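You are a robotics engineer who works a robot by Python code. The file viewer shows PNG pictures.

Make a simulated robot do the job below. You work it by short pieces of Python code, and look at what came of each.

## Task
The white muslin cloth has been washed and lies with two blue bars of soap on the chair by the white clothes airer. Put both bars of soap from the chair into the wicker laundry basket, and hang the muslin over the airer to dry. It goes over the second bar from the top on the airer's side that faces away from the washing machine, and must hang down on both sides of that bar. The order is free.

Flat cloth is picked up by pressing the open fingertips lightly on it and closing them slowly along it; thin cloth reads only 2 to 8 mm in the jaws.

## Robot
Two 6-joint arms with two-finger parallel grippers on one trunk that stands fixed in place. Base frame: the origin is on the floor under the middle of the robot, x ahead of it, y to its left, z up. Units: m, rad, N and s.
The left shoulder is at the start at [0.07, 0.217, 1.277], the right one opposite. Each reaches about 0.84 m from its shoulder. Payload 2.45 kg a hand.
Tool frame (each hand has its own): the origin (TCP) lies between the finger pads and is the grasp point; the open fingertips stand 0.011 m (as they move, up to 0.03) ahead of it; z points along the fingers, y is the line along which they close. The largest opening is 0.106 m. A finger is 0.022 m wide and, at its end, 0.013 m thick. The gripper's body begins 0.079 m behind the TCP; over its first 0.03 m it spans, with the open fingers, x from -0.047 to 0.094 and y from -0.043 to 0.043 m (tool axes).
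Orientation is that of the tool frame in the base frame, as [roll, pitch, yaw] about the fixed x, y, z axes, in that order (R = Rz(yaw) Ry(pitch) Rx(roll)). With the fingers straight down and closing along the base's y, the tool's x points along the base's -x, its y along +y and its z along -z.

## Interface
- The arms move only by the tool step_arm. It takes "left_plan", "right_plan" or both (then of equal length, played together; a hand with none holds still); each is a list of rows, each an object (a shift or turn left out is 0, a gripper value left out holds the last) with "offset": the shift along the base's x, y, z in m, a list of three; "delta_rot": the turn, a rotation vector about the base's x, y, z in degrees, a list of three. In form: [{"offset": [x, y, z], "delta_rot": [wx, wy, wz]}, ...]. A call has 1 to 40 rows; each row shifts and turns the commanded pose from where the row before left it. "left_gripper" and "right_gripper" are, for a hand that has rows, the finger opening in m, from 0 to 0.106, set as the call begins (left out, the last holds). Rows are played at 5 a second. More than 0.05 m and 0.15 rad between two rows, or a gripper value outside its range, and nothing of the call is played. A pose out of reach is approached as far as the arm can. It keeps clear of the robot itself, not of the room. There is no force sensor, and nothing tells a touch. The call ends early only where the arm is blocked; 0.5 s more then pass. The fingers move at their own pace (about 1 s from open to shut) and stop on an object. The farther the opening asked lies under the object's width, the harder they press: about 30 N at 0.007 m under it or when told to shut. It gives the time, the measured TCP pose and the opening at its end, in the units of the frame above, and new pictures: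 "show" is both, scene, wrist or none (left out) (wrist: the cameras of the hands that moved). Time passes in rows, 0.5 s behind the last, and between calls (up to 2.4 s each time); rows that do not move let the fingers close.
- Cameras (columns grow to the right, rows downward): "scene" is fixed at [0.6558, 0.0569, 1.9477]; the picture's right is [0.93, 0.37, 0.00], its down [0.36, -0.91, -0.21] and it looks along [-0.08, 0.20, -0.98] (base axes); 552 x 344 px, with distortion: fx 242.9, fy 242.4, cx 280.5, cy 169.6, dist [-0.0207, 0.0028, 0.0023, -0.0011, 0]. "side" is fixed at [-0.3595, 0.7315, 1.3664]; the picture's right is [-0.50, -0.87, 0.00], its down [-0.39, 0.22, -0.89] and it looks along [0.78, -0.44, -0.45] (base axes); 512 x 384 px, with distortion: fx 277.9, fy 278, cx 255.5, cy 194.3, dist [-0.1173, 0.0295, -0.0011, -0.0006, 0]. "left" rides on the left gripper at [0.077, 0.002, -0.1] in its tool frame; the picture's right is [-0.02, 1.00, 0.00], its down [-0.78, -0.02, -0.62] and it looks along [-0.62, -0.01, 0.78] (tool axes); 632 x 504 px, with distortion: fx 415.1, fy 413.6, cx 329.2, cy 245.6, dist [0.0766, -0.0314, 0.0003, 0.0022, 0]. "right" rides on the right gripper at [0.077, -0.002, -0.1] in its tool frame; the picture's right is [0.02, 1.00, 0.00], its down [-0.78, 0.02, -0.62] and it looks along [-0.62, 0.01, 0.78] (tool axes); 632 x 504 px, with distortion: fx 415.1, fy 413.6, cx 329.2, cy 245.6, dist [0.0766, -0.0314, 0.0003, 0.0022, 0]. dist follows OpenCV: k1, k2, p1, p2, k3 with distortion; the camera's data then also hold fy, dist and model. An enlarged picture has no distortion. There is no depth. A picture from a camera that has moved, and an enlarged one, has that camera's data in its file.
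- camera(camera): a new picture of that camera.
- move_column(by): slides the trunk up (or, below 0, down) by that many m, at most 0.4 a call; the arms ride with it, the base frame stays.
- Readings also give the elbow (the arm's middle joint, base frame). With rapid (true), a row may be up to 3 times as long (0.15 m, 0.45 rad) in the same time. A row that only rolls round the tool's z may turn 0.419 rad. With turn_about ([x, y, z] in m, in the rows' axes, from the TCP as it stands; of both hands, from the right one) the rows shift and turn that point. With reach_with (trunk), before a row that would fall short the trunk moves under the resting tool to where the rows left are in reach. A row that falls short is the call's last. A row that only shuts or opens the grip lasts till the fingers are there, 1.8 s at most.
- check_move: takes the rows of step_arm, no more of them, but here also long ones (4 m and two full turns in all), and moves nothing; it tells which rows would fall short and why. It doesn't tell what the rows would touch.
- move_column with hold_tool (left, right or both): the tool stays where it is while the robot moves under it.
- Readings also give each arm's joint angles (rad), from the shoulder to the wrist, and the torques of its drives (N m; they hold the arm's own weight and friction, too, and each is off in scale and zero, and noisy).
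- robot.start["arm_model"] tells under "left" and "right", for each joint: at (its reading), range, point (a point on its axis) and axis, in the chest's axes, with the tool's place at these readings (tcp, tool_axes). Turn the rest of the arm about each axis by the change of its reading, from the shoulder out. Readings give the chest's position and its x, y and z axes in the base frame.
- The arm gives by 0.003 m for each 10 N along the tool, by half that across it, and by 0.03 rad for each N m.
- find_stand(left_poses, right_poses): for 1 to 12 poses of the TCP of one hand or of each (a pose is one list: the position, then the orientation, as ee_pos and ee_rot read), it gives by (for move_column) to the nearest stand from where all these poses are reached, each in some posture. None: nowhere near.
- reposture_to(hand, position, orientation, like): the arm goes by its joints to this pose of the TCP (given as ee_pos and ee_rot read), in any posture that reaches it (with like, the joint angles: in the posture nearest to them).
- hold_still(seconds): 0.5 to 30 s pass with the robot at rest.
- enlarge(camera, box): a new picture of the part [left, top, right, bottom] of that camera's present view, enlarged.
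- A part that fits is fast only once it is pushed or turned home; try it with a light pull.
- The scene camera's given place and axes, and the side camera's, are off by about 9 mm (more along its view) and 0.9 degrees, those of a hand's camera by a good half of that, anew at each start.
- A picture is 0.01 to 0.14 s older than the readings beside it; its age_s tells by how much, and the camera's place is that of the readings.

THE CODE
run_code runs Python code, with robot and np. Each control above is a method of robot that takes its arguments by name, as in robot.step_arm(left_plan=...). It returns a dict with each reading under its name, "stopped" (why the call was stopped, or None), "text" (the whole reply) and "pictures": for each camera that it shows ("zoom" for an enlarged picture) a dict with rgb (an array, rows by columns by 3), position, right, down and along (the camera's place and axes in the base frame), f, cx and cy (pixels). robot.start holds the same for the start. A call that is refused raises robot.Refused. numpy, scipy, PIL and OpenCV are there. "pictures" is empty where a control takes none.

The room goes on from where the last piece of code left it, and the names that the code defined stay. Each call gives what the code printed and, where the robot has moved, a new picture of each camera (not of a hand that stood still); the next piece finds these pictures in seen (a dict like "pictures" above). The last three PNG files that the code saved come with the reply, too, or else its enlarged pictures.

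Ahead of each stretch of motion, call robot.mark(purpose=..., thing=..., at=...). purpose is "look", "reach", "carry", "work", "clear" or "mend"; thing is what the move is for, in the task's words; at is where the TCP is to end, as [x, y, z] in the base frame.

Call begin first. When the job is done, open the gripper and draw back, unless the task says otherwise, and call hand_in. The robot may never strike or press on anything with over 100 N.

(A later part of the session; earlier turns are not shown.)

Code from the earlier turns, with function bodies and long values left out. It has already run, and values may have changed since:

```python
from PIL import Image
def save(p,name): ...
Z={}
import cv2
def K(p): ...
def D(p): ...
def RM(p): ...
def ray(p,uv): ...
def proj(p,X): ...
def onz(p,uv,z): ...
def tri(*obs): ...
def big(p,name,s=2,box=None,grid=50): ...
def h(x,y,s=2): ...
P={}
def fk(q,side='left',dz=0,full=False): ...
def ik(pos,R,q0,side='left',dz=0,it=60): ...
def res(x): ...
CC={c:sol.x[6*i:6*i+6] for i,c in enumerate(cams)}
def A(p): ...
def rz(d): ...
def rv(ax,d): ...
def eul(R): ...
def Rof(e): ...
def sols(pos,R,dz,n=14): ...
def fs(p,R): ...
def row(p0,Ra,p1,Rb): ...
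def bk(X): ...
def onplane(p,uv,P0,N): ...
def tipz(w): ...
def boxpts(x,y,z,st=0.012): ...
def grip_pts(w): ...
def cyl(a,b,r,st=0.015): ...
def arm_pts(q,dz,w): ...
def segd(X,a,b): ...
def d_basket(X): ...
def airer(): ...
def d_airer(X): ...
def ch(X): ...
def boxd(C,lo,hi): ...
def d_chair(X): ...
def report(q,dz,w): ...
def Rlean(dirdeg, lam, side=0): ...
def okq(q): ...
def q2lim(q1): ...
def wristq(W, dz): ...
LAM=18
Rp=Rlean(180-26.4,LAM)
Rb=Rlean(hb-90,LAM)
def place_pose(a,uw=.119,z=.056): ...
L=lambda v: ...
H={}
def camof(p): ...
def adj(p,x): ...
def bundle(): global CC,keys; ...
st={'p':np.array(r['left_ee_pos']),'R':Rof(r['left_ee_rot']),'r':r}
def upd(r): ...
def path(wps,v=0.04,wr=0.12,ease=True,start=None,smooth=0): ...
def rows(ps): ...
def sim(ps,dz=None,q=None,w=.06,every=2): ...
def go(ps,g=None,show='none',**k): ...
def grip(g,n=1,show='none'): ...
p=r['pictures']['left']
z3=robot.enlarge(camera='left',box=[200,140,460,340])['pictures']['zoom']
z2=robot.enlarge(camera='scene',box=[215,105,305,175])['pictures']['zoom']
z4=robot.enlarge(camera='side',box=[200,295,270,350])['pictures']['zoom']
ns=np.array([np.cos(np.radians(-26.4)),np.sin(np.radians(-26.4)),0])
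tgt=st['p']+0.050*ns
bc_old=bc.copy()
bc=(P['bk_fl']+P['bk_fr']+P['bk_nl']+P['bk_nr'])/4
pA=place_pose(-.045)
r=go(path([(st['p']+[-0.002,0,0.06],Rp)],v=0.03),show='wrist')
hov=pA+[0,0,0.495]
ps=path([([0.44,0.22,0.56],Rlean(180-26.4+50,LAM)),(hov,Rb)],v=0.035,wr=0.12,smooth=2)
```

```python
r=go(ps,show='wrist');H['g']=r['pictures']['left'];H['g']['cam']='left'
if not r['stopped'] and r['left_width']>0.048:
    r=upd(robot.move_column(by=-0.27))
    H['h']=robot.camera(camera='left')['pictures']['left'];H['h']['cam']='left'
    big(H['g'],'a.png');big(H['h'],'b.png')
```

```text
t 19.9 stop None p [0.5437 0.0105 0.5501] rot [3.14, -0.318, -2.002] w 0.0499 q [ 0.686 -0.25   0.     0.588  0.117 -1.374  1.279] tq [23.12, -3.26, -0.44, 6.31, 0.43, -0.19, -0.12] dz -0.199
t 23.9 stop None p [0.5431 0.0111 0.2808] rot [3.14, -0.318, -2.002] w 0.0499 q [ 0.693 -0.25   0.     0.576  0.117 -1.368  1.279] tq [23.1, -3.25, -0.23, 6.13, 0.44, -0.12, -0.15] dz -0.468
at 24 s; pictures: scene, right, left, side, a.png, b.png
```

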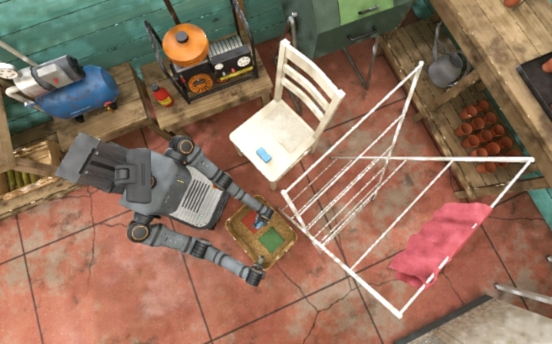

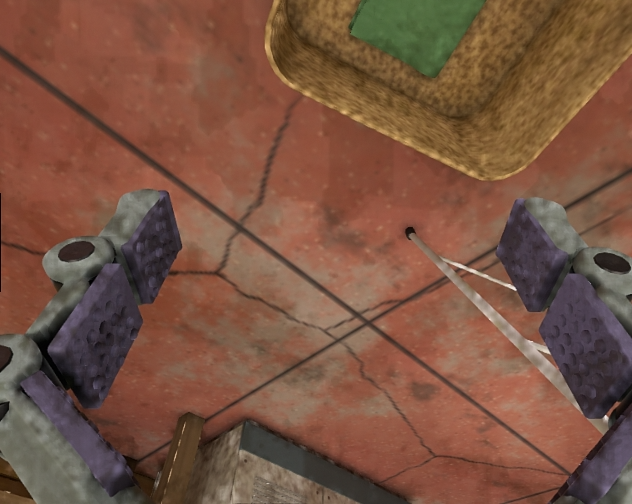

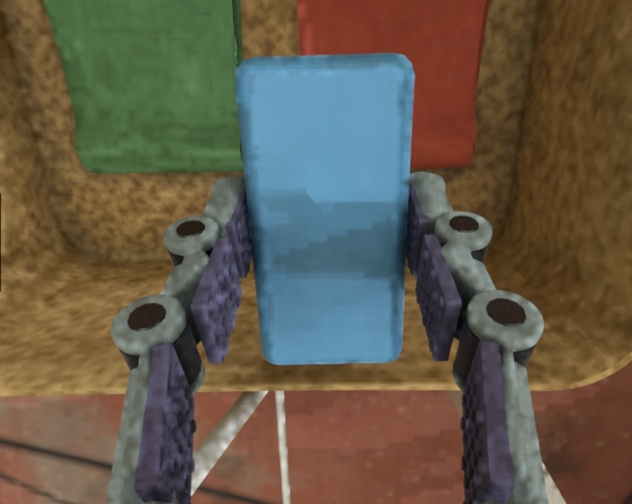

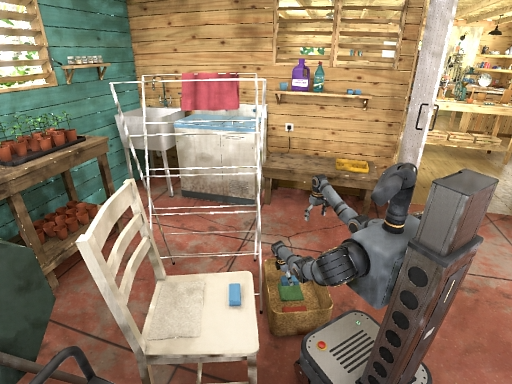

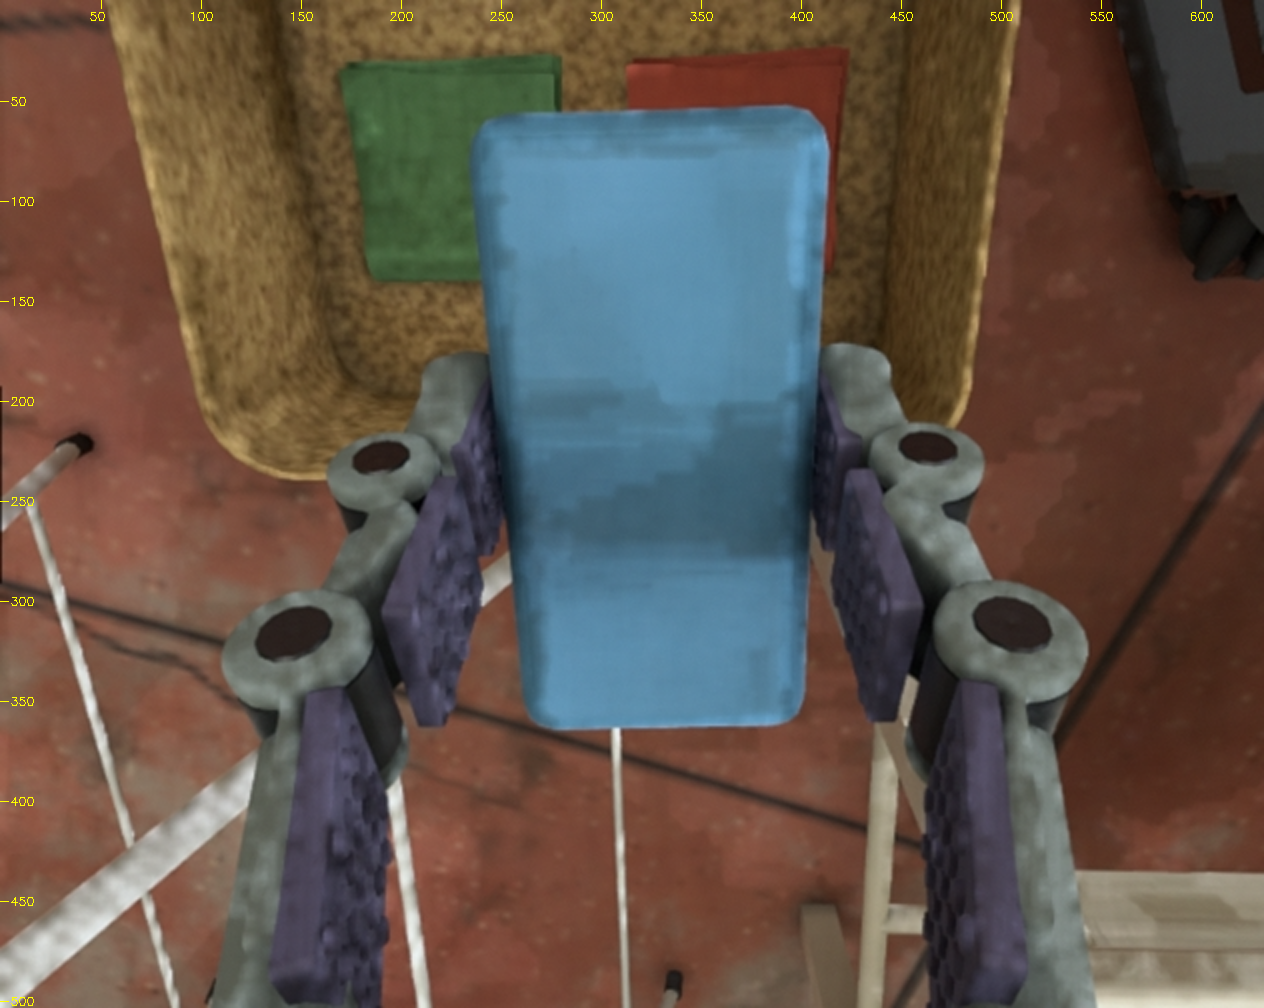

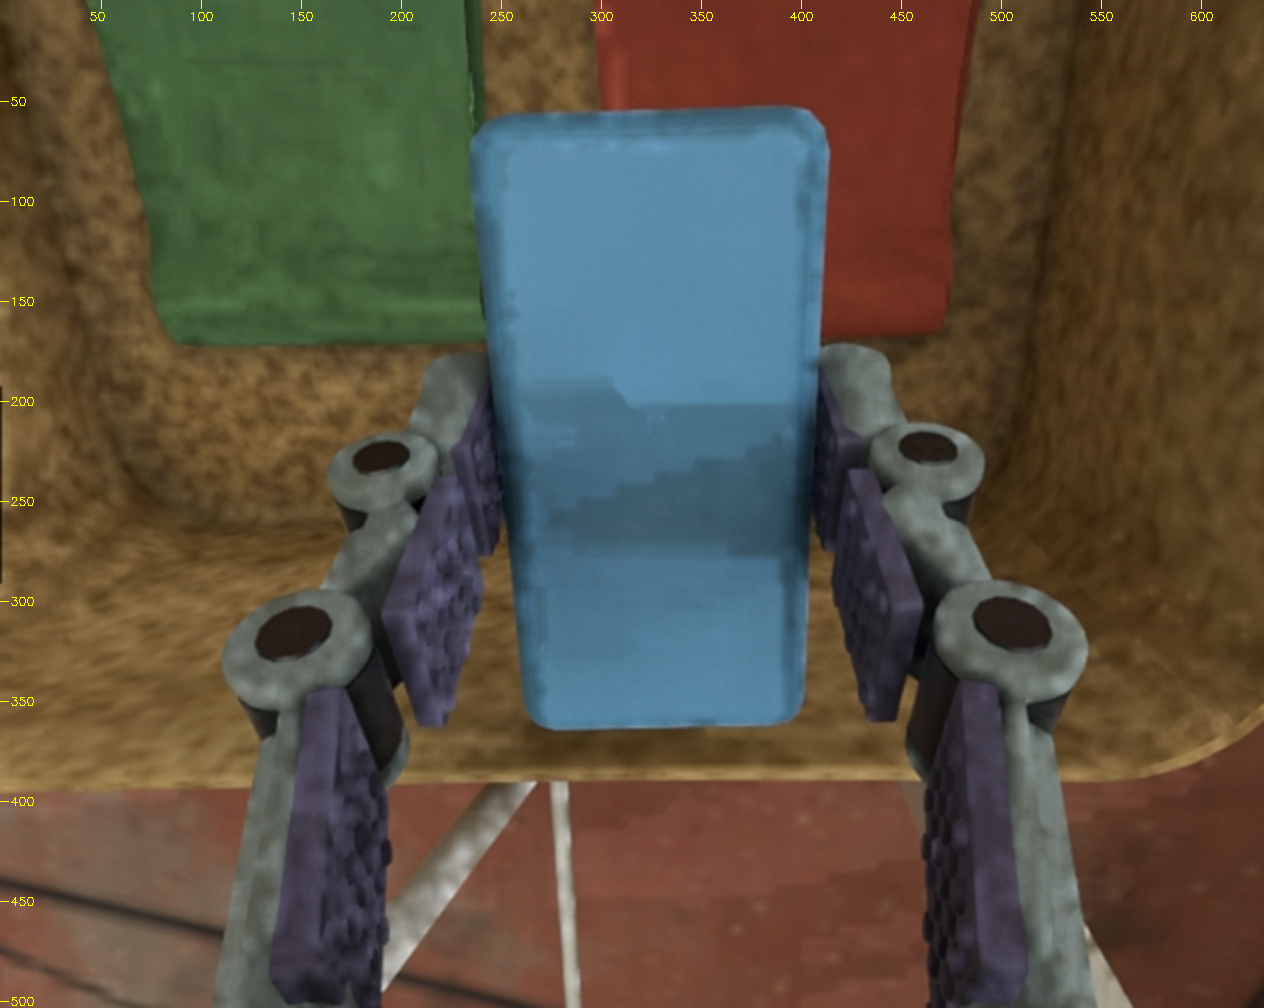

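```python
CC['left']=CC['left']*np.array([.5,.55,1,1,1,1])
for c in [(60,791),(640,781),(1100,780),(640,766)]: print(bk(onz(A(H['h']),h(*c),.198)))
print(bk(onz(A(H['g']),h(310,481),.198)),bk(onz(A(H['g']),h(990,200),.198)),bk(onz(A(H['g']),h(160,200),.198)))
print('green corner',tri((A(H['g']),h(371,280)),(A(H['h']),h(174,345))))
print('red corner',tri((A(H['g']),h(832,270)),(A(H['h']),h(944,333)),(A(Z['g3']),h(510,172))))
print('red far corner',tri((A(H['g']),h(627,61)),(A(Z['g3']),h(506,378)),(A(Z['s6']),h(653,450))))
z1=robot.enlarge(camera='side',box=[250,230,350,310])['pictures']['zoom'];big(z1,'a.png')
print(report(st['q'],st['dz']-0.222,.066))
```

```text
[0.1315 0.1677 0.198 ]
[-0.0345  0.1688  0.198 ]
[-0.1654  0.1683  0.198 ]
[-0.0346  0.1636  0.198 ]
[0.1715 0.1684 0.198 ] [-0.2121  0.0177  0.198 ] [0.2225 0.011  0.198 ]
green corner (array([ 0.7608, -0.0652,  0.0056]), [0.0011, 0.0011])
red corner (array([ 0.4334,  0.0847, -0.0007]), [0.0047, 0.0026, 0.0049])
red far corner (array([ 0.5121, -0.1088,  0.0114]), [0.0064, 0.0057, 0.0012])
bask 0.018 airer 0.059 fpostR seat 0.125 back 0.516
at 24 s; pictures: a.png
```

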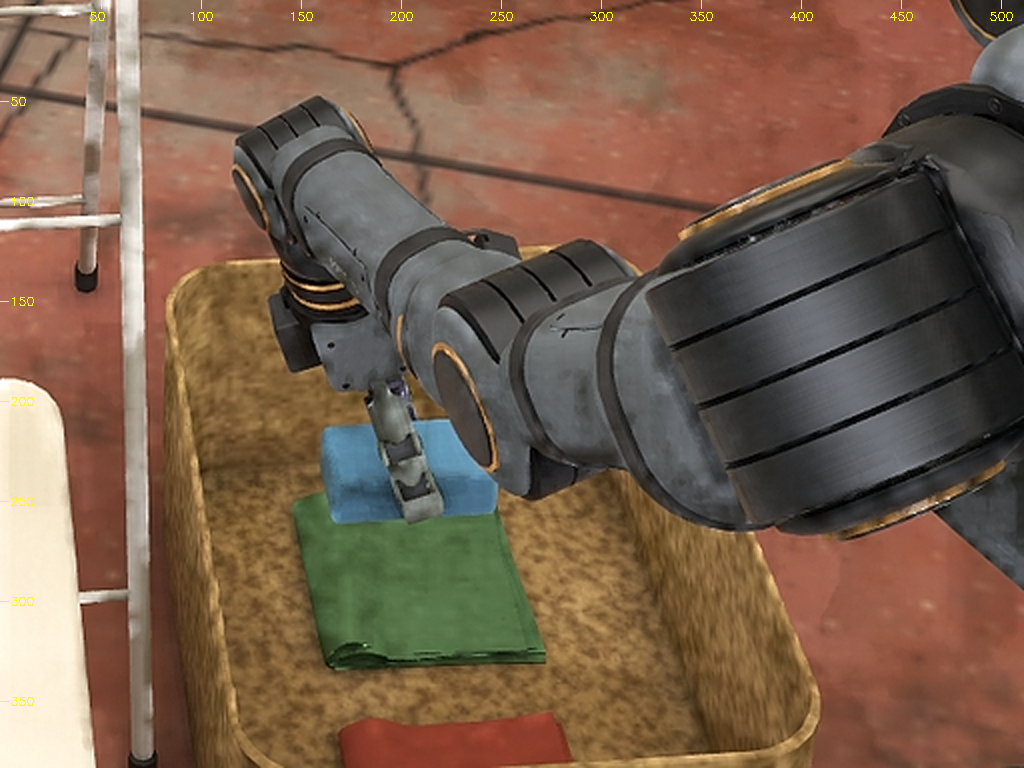

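```python
r=upd(robot.move_column(by=-0.221))
z1=robot.enlarge(camera='scene',box=[215,185,305,275])['pictures']['zoom'];big(z1,'a.png')
z1=robot.enlarge(camera='side',box=[250,245,350,345])['pictures']['zoom'];big(z1,'b.png')
```

```text
t 27.0 stop None p [0.5432 0.0115 0.06  ] rot [3.139, -0.318, -2.002] w 0.0499 q [ 0.688 -0.25   0.     0.59   0.117 -1.379  1.279] tq [23.66, -4.11, -0.28, 6.01, 0.48, -0.14, -0.19] dz -0.690
at 27 s; pictures: scene, right, left, side, a.png, b.png
```

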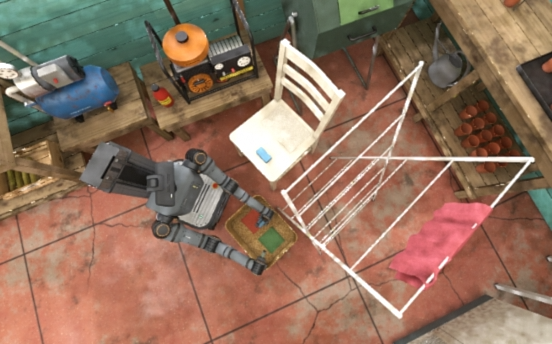

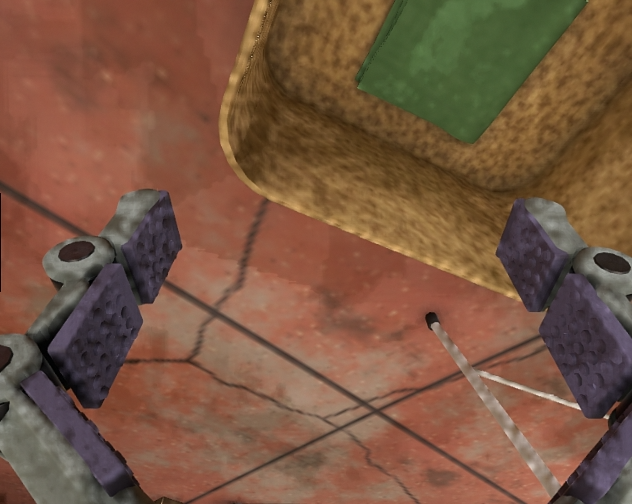

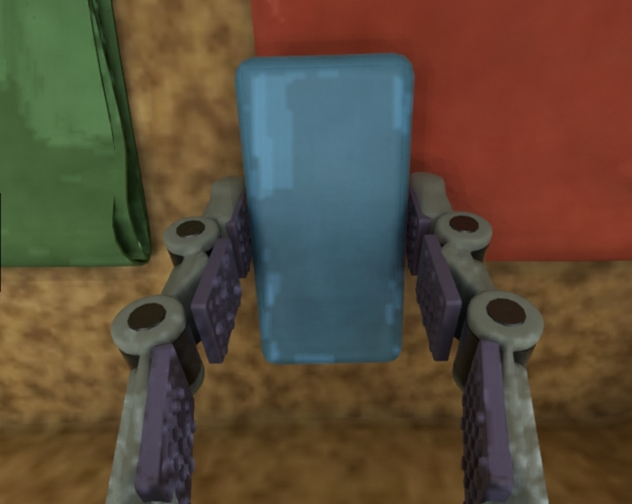

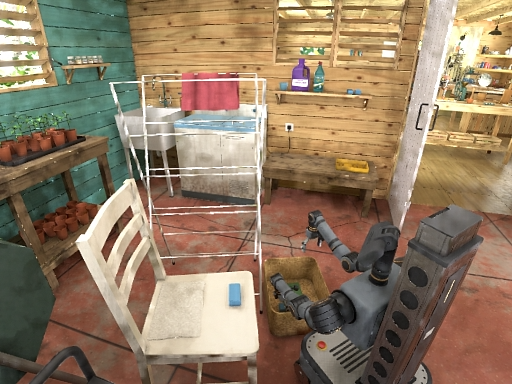

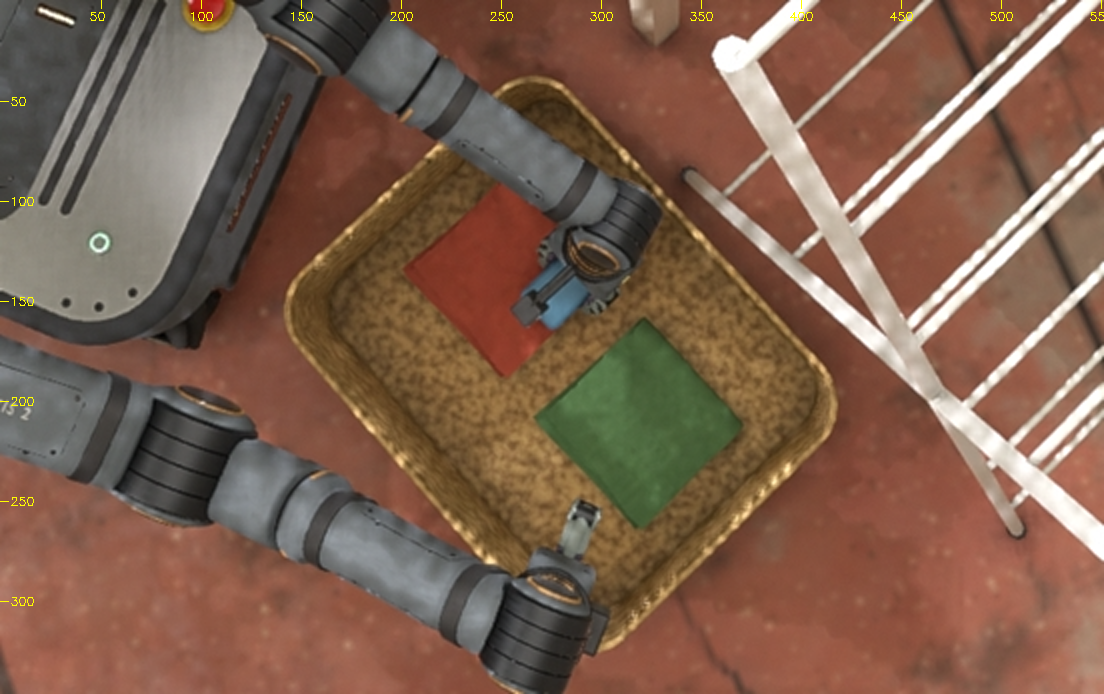

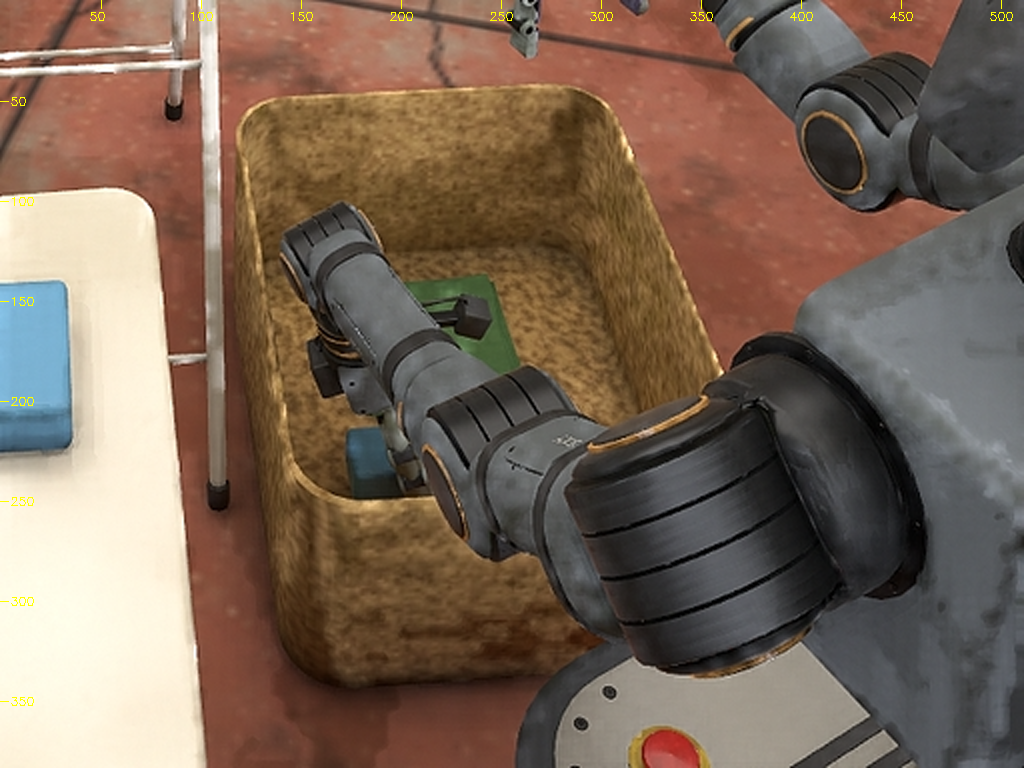

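```python
robot.mark(purpose='clear',thing='first bar of soap',at=L(st['p']+[0,0,0.4]))
r=grip(0.068,show='wrist');H['i']=r['pictures']['left']
r=upd(robot.move_column(by=0.4))
big(H['i'],'a.png',s=1)
Rq=Rlean(-26.4,LAM)
pB=np.array([0.4095,0.3985,0.4945])-0.006*ns
ps=path([([0.50,0.15,0.56],Rlean(-85,LAM)),([0.43,0.33,0.59],Rlean(-40,LAM)),(pB+[0,0,0.08],Rq)],v=0.04,wr=0.13,smooth=2)
q=sim(ps,w=.08)
sim([(pB,Rq)],q=q,w=.08)
print(robot.check_move(left_plan=rows(ps))['text'])
```

```text
t 27.7 stop None p [0.5434 0.0118 0.0596] rot [3.139, -0.318, -2.002] w 0.0676 q [ 0.696 -0.248  0.     0.571  0.119 -1.368  1.279] tq [21.6, -3.06, -0.33, 5.62, 0.32, -0.16, -0.15] dz -0.688
t 33.3 stop None p [0.5433 0.0103 0.4576] rot [3.135, -0.317, -2.003] w 0.0676 q [ 0.681 -0.251  0.     0.606  0.113 -1.388  1.281] tq [22.06, -3.91, -0.36, 6.27, 0.29, -0.22, -0.17] dz -0.292
0 [0.543 0.01  0.458] [ 0.72 -0.25  0.    0.52  0.12 -1.35  1.28] e0.000 m0.03 bask 0.253 airer 0.150 fpostR seat 0.172 back 0.514
2 [0.532 0.046 0.484] [ 0.51 -0.21  0.    0.97  0.12 -1.56  1.36] e0.000 m-0.00 bask 0.265 airer 0.161 fpostR seat 0.156 back 0.483
4 [0.515 0.102 0.524] [ 0.35 -0.12  0.    1.35  0.2  -1.72  1.55] e0.000 m0.05 bask 0.296 airer 0.183 fpostR seat 0.153 back 0.440
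6 [0.496 0.16  0.557] [ 0.24  0.03  0.    1.61  0.35 -1.8   1.78] e0.000 m0.20 bask 0.328 airer 0.222 fpostR seat 0.113 back 0.405
8 [0.474 0.216 0.571] [ 0.12  0.24  0.    1.78  0.54 -1.75  2.07] e0.000 m0.41 bask 0.344 airer 0.272 fpostR seat 0.092 back 0.375
10 [0.452 0.272 0.58 ] [-0.01  0.51  0.    1.89  0.76 -1.62  2.39] e0.000 m0.68 bask 0.360 airer 0.324 postR seat 0.100 back 0.347
12 [0.43  0.33  0.585] [-0.19  0.87  0.    1.95  0.98 -1.35  2.72] e0.000 m1.04 bask 0.379 airer 0.368 bar3 seat 0.105 back 0.310
14 [0.411 0.383 0.578] [-0.44  1.28  0.    1.94  1.19 -0.95  2.99] e0.000 m1.45 bask 0.391 airer 0.411 bar3 seat 0.098 back 0.270
15 [0.404 0.401 0.574] [-0.62  1.54  0.    1.92  1.32 -0.69  3.  ] e0.026 m1.71 bask 0.395 airer 0.424 bar3 seat 0.092 back 0.256
0 [0.404 0.401 0.494] [-0.34  0.88  0.    1.72  0.97 -1.04  2.76] e0.000 m1.05 bask 0.326 airer 0.411 fbar5 seat 0.014 back 0.247
left hand would fall short: row 15 (row 15: joint 6 at its end (1 is at the shoulder); short by 0.017 m and 0.035 rad; the last pose is in reach with the trunk moved by 0.05 m; with reach_with the robot looks for a place from which the rows are in reach)
at 33 s; pictures: scene, right, left, side, a.png
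```

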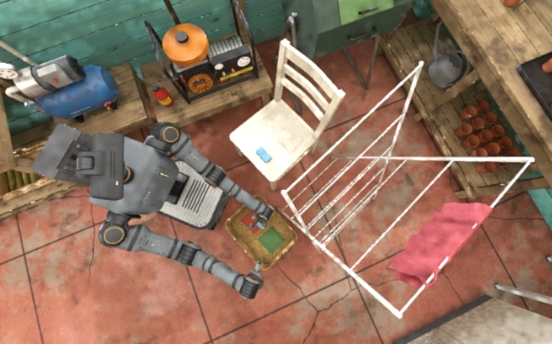

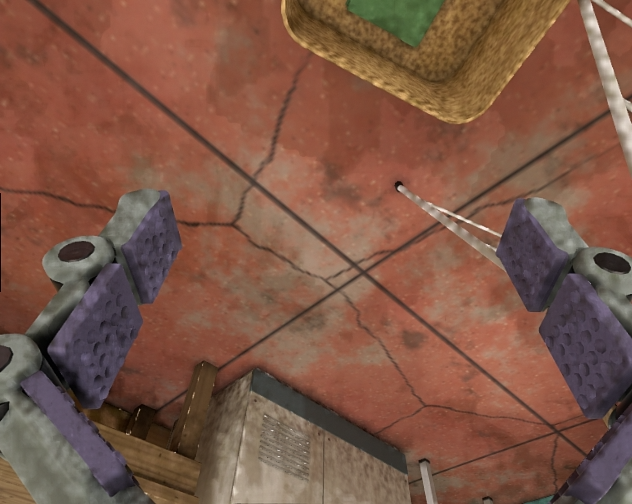

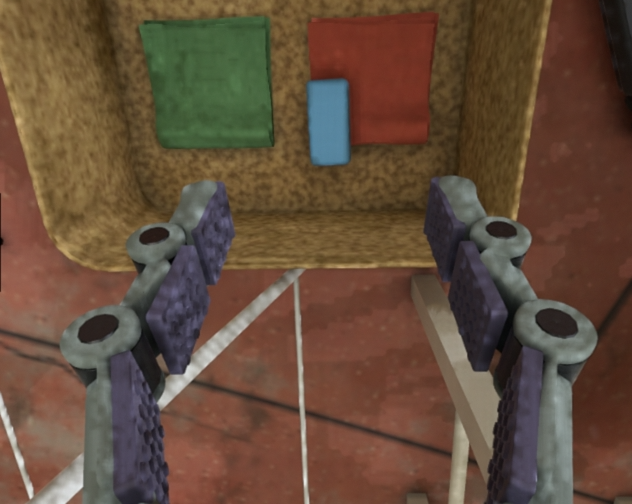

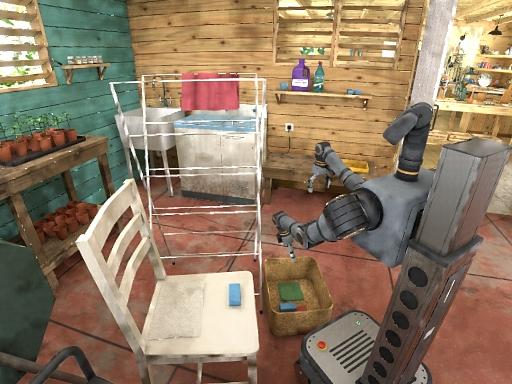

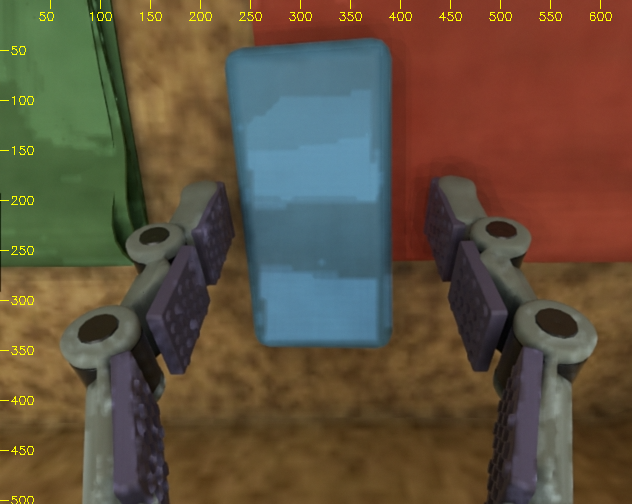

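```python
for hd,lam in((-26.4,14),(153.6,14),(153.6,10)):
    Rq=Rlean(hd,lam);sg=1 if hd<0 else -1
    pB=np.array([0.4095,0.3985,0.4945])-sg*0.005*ns
    hm=(-114.8+(hd if hd<0 else hd-360))/2
    ps=path([([0.505,0.15,0.515],Rlean((hm-114.8)/2,16)),([0.46,0.26,0.55],Rlean(hm-sg*-15,lam)),(pB+[0,0,0.055],Rq)],v=0.04,wr=0.13,smooth=2)
    print(hd,lam);q=sim(ps,w=.08,every=3)
    sim([(pB,Rq)],q=q,w=.08)
    print(robot.check_move(left_plan=rows(ps))['text'])
```

```text
-26.4 14
0 [0.543 0.01  0.458] [ 0.72 -0.25  0.    0.52  0.12 -1.35  1.28] e0.000 m0.03 bask 0.253 airer 0.150 fpostR seat 0.172 back 0.514
3 [0.523 0.084 0.488] [ 0.42 -0.16  0.    1.13  0.15 -1.61  1.41] e0.000 m0.03 bask 0.261 airer 0.164 fpostR seat 0.136 back 0.453
6 [0.496 0.172 0.522] [ 0.24  0.04  0.    1.51  0.31 -1.72  1.7 ] e0.000 m0.21 bask 0.293 airer 0.214 fpostR seat 0.082 back 0.395
9 [0.469 0.238 0.542] [ 0.09  0.26  0.    1.73  0.49 -1.69  2.12] e0.000 m0.42 bask 0.318 airer 0.282 fpostR seat 0.062 back 0.364
12 [0.434 0.327 0.55 ] [-0.11  0.66  0.    1.85  0.79 -1.47  2.59] e0.000 m0.83 bask 0.344 airer 0.357 fbar4 seat 0.070 back 0.308
15 [0.405 0.401 0.55 ] [-0.35  1.07  0.    1.85  1.06 -1.13  2.92] e0.000 m1.24 bask 0.373 airer 0.417 fbar4 seat 0.069 back 0.253
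0 [0.405 0.401 0.494] [-0.27  0.82  0.    1.71  0.89 -1.17  2.76] e0.000 m0.99 bask 0.325 airer 0.404 fpostR seat 0.014 back 0.247
every row is in reach
153.6 14
0 [0.543 0.01  0.458] [ 0.72 -0.25  0.    0.52  0.12 -1.35  1.28] e0.000 m0.03 bask 0.253 airer 0.150 fpostR seat 0.172 back 0.514
3 [0.524 0.08  0.486] [ 0.53 -0.17  0.    0.95  0.11 -1.65  1.04] e0.000 m0.05 bask 0.261 airer 0.171 fpostR seat 0.130 back 0.461
6 [0.498 0.166 0.52 ] [ 0.43 -0.04  0.    1.23  0.14 -1.88  0.68] e0.000 m0.15 bask 0.291 airer 0.217 fpostR seat 0.073 back 0.402
9 [0.473 0.228 0.54 ] [ 0.37  0.07  0.    1.39  0.14 -2.    0.28] e0.000 m0.24 bask 0.311 airer 0.255 postR seat 0.059 back 0.370
12 [0.446 0.302 0.55 ] [ 0.28  0.24  0.    1.52  0.21 -2.01 -0.11] e0.014 m0.40 bask 0.328 airer 0.301 postR seat 0.068 back 0.322
15 [0.419 0.381 0.55 ] [ 0.18  0.46  0.    1.58  0.35 -1.98 -0.44] e0.000 m0.62 bask 0.360 airer 0.358 bar3 seat 0.070 back 0.266
16 [0.414 0.396 0.55 ] [ 0.15  0.51  0.    1.59  0.39 -1.96 -0.48] e0.000 m0.67 bask 0.368 airer 0.369 bar3 seat 0.069 back 0.254
0 [0.414 0.396 0.494] [ 0.15  0.44  0.    1.44  0.31 -1.81 -0.53] e0.000 m0.60 bask 0.321 airer 0.379 bar3 seat 0.014 back 0.248
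left hand would fall short: row 10, 11, 12 (row 10: joint 5 at its end (1 is at the shoulder); short by 0.017 m and 0.087 rad; another posture of the arm reaches the last pose; with reach_with the robot looks for a place from which the rows are in reach)
153.6 10
0 [0.543 0.01  0.458] [ 0.72 -0.25  0.    0.52  0.12 -1.35  1.28] e0.000 m0.03 bask 0.253 airer 0.150 fpostR seat 0.172 back 0.514
3 [0.524 0.081 0.487] [ 0.53 -0.17  0.    0.96  0.11 -1.65  1.04] e0.000 m0.05 bask 0.261 airer 0.171 fpostR seat 0.130 back 0.461
6 [0.498 0.167 0.52 ] [ 0.42 -0.04  0.    1.25  0.13 -1.88  0.68] e0.000 m0.14 bask 0.291 airer 0.218 fpostR seat 0.073 back 0.403
9 [0.473 0.228 0.539] [ 0.33  0.07  0.    1.45  0.13 -1.98  0.28] e0.000 m0.24 bask 0.312 airer 0.262 postR seat 0.059 back 0.374
12 [0.446 0.302 0.55 ] [ 0.23  0.26  0.    1.59  0.24 -2.   -0.09] e0.000 m0.42 bask 0.330 airer 0.312 postR seat 0.070 back 0.326
15 [0.419 0.381 0.55 ] [ 0.13  0.51  0.    1.64  0.44 -1.92 -0.4 ] e0.000 m0.67 bask 0.360 airer 0.372 bar3 seat 0.070 back 0.266
16 [0.414 0.396 0.55 ] [ 0.1   0.56  0.    1.64  0.49 -1.89 -0.44] e0.000 m0.73 bask 0.368 airer 0.384 bar3 seat 0.070 back 0.254
0 [0.414 0.396 0.494] [ 0.1   0.48  0.    1.49  0.39 -1.75 -0.51] e0.000 m0.65 bask 0.321 airer 0.393 bar3 seat 0.015 back 0.248
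every row is in reach
at 33 s; pictures: scene, side
```

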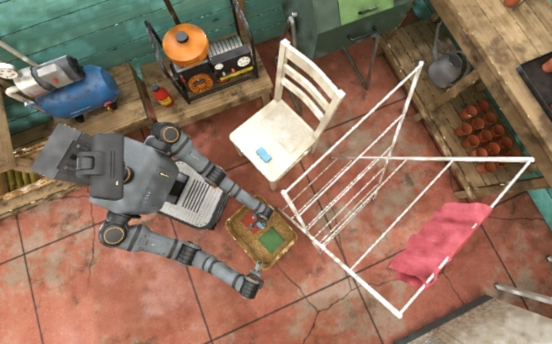

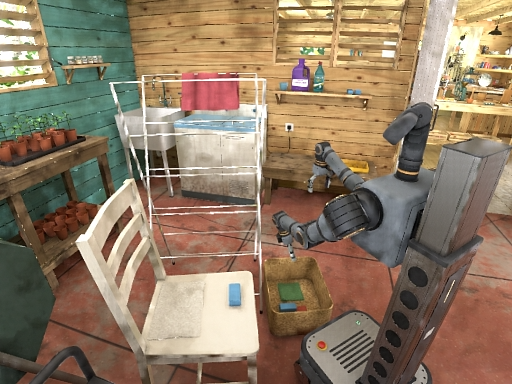

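```python
Rq=Rlean(-26.4,14)
pB=np.array([0.4095,0.3985,0.4945])-0.005*ns
robot.mark(purpose='reach',thing='second bar of soap',at=L(pB))
ps=path([([0.505,0.15,0.515],Rlean(-92,16)),([0.46,0.26,0.55],Rlean(-60,14)),(pB+[0,0,0.055],Rq)],v=0.04,wr=0.13,smooth=2)
r=go(ps,g=0.076,show='wrist');H['j']=r['pictures']['left'];H['j']['cam']='left'
def soap_fit(p,z=.487):
    im=p['rgb'].astype(int);m=((im[...,2]-im[...,0])>50).astype(np.uint8)
    n,lab,s,c=cv2.connectedComponentsWithStats(m);i=1+np.argmax(s[1:,4])
    ct=max(cv2.findContours((lab==i).astype(np.uint8),0,1)[0],key=len)[::4,0]
    X=np.array([onz(A(p),tuple(map(float,c)),z) for c in ct])
    return cv2.minAreaRect((X[:,:2]*1000).astype(np.float32))
print(soap_fit(H['j']))
```

```text
t 37.3 stop None p [0.4048 0.4024 0.549 ] rot [3.141, -0.245, -0.458] w 0.0754 q [-0.37   1.107  0.     1.866  1.075 -1.101  2.936] tq [9.07, 8.85, -0.38, 3.85, 0.01, 0.57, -0.12] dz -0.293
((415.0628356933594, 401.2008361816406), (48.724552154541016, 99.07080841064453), 65.20880889892578)
at 37 s; pictures: scene, left, side
```

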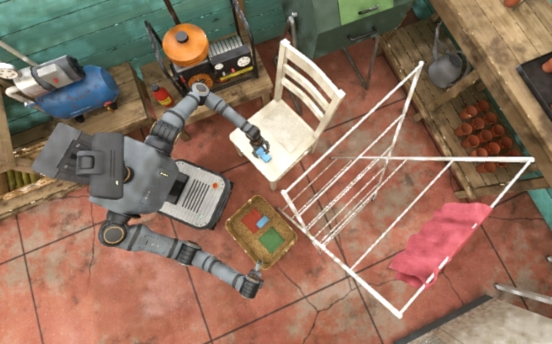

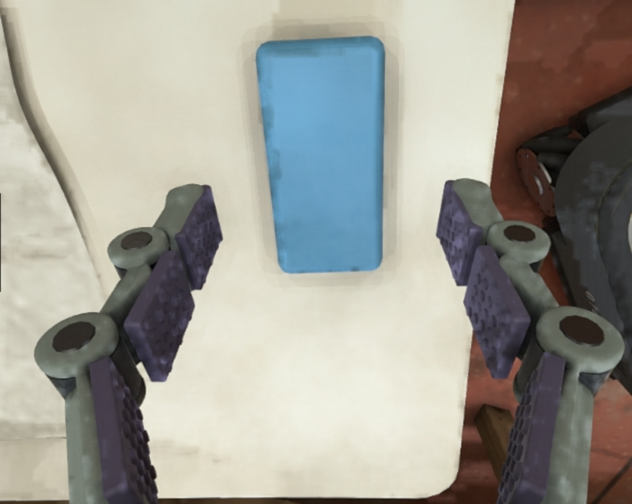

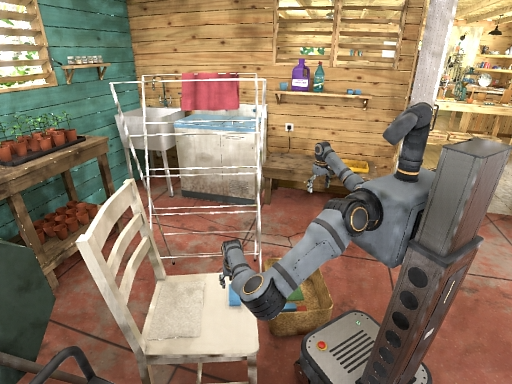

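```python
Rq=Rlean(-25,14)
r=go(path([([0.4095,0.4025,0.4945],Rq)],v=0.028))
r=grip(0.0465,show='wrist');H['k']=r['pictures']['left'];H['k']['cam']='left'
print(soap_fit(H['k']))
pP=place_pose(-.13,uw=.121,z=.055);print(pP)
hov=pP+[0,0,0.588+st['dz']]
ps=path([(st['p']+[0.004,-0.01,0.045],Rq),([0.44,0.26,0.545],Rlean(-60,15)),([0.46,0.15,0.50],Rlean(-95,17)),([0.467,0.08,0.41],Rb),(hov,Rb)],v=0.035,wr=0.12,smooth=2)
sim(ps)
print(robot.check_move(left_plan=rows(ps))['text'])
```

```text
t 38.8 stop None p [0.4101 0.4015 0.4959] rot [3.137, -0.243, -0.438] w 0.0754 q [-0.269  0.831  0.     1.714  0.894 -1.171  2.786] tq [9.85, 7.43, -0.37, 4.44, 0.03, 0.42, -0.15] dz -0.293
t 40.3 stop None p [0.4096 0.4015 0.4962] rot [-3.139, -0.249, -0.439] w 0.05 q [-0.278  0.836  0.     1.721  0.895 -1.157  2.789] tq [9.12, 7.43, -0.39, 4.52, 0.05, 0.04, -0.12] dz -0.293
((414.9303894042969, 401.8559875488281), (48.710323333740234, 99.23210906982422), 65.02543640136719)
[0.4673 0.0502 0.055 ]
0 [0.41  0.402 0.496] [-0.26  0.82  0.    1.71  0.88 -1.17  2.78] e0.000 m0.99 bask 0.326 airer 0.402 fpostR seat 0.011 back 0.255
2 [0.414 0.387 0.527] [-0.26  0.87  0.    1.81  0.9  -1.23  2.87] e0.000 m1.04 bask 0.345 airer 0.400 fpostR seat 0.042 back 0.269
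4 [0.422 0.348 0.542] [-0.19  0.76  0.    1.85  0.86 -1.37  2.69] e0.000 m0.93 bask 0.342 airer 0.376 fbar4 seat 0.057 back 0.302
6 [0.432 0.298 0.544] [-0.09  0.55  0.    1.86  0.73 -1.53  2.43] e0.000 m0.72 bask 0.329 airer 0.342 fpostR seat 0.059 back 0.336
8 [0.442 0.251 0.539] [-0.01  0.35  0.    1.82  0.59 -1.65  2.16] e0.000 m0.52 bask 0.314 airer 0.310 fpostR seat 0.054 back 0.363
10 [0.449 0.208 0.524] [ 0.05  0.18  0.    1.73  0.45 -1.71  1.88] e0.000 m0.35 bask 0.293 airer 0.275 fpostR seat 0.059 back 0.387
12 [0.457 0.166 0.504] [ 0.12  0.04  0.    1.61  0.33 -1.72  1.62] e0.000 m0.20 bask 0.270 airer 0.248 fpostR seat 0.090 back 0.409
14 [0.462 0.124 0.466] [ 0.19 -0.08  0.    1.4   0.22 -1.65  1.38] e0.000 m0.09 bask 0.233 airer 0.224 fpostR seat 0.101 back 0.434
16 [0.466 0.085 0.413] [ 0.3  -0.15  0.    1.07  0.15 -1.49  1.18] e0.000 m0.02 bask 0.181 airer 0.206 fpostR seat 0.110 back 0.459
18 [0.467 0.058 0.366] [ 0.42 -0.18  0.    0.73  0.14 -1.27  1.17] e0.000 m0.00 bask 0.138 airer 0.192 fpostR seat 0.118 back 0.478
19 [0.467 0.05  0.35 ] [ 0.49 -0.18  0.    0.56  0.15 -1.16  1.17] e0.000 m0.02 bask 0.124 airer 0.188 fpostR seat 0.121 back 0.484
every row is in reach
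at 40 s; pictures: scene, left, side
```

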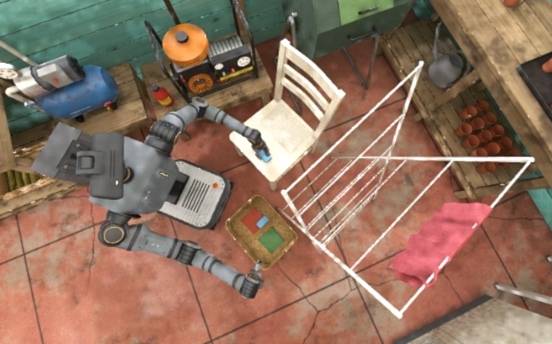

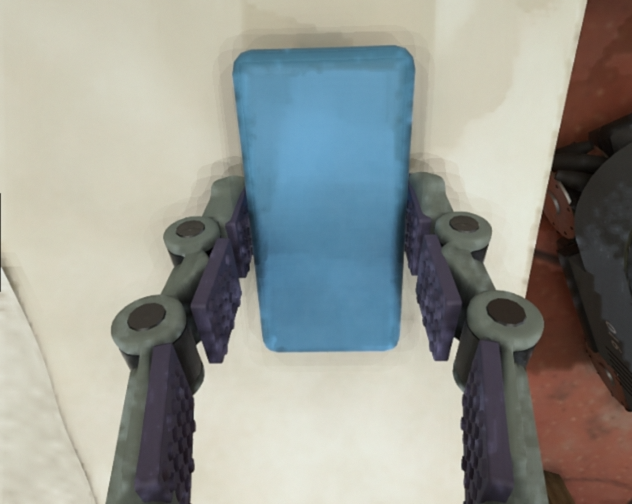

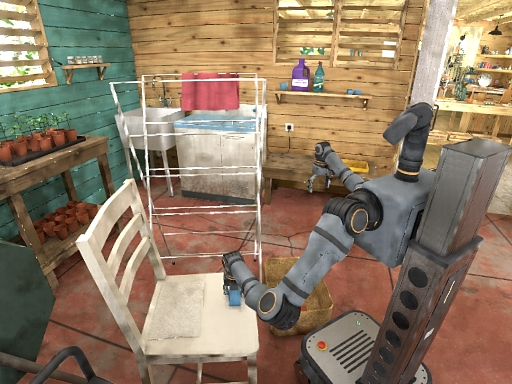

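```python
pP[2]=0.058
robot.mark(purpose='carry',thing='second bar of soap',at=L(pP))
r=go(ps,show='wrist');H['l']=r['pictures']['left'];H['l']['cam']='left'
print(report(st['q'],st['dz']-(st['p'][2]-0.058),.066),bk(st['p']))
```

```text
t 44.7 stop None p [0.4654 0.0508 0.3517] rot [-3.139, -0.31, -1.996] w 0.05 q [ 0.443 -0.185  0.     0.641  0.136 -1.192  1.176] tq [18.31, -3.06, -0.29, 5.88, 0.36, -0.4, -0.12] dz -0.293
bask 0.015 airer 0.108 fpostR seat 0.088 back 0.504 [-0.1319  0.0537  0.3517]
at 45 s; pictures: scene, left, side
```

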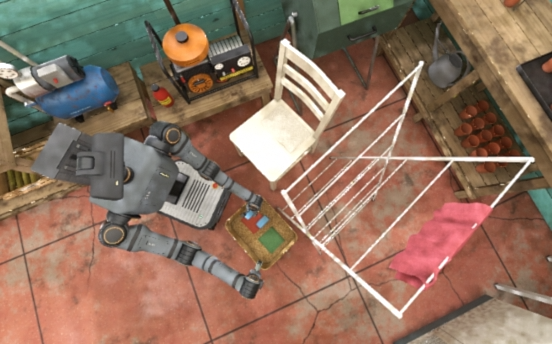

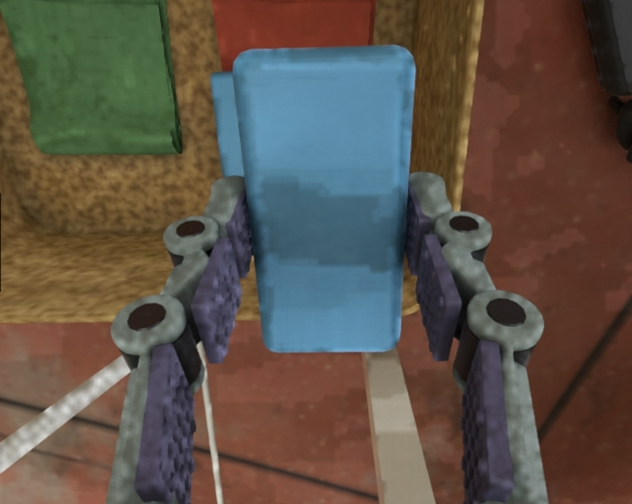

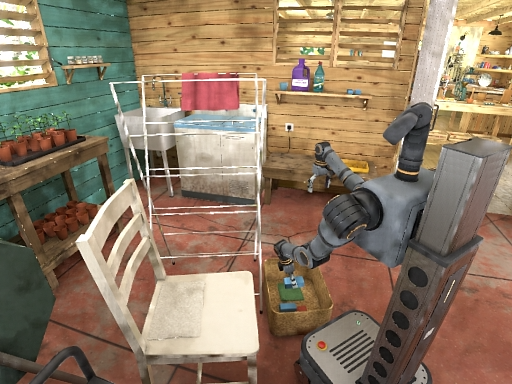

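```python
r=upd(robot.move_column(by=-0.294))
z1=robot.enlarge(camera='scene',box=[215,185,305,275])['pictures']['zoom'];big(z1,'a.png')
```

```text
t 48.8 stop None p [0.4652 0.0506 0.0585] rot [3.138, -0.31, -1.996] w 0.05 q [ 0.461 -0.183  0.     0.606  0.138 -1.18   1.175] tq [17.36, -2.57, -0.52, 4.78, 0.33, -0.1, -0.21] dz -0.584
at 49 s; pictures: scene, right, left, side, a.png
```

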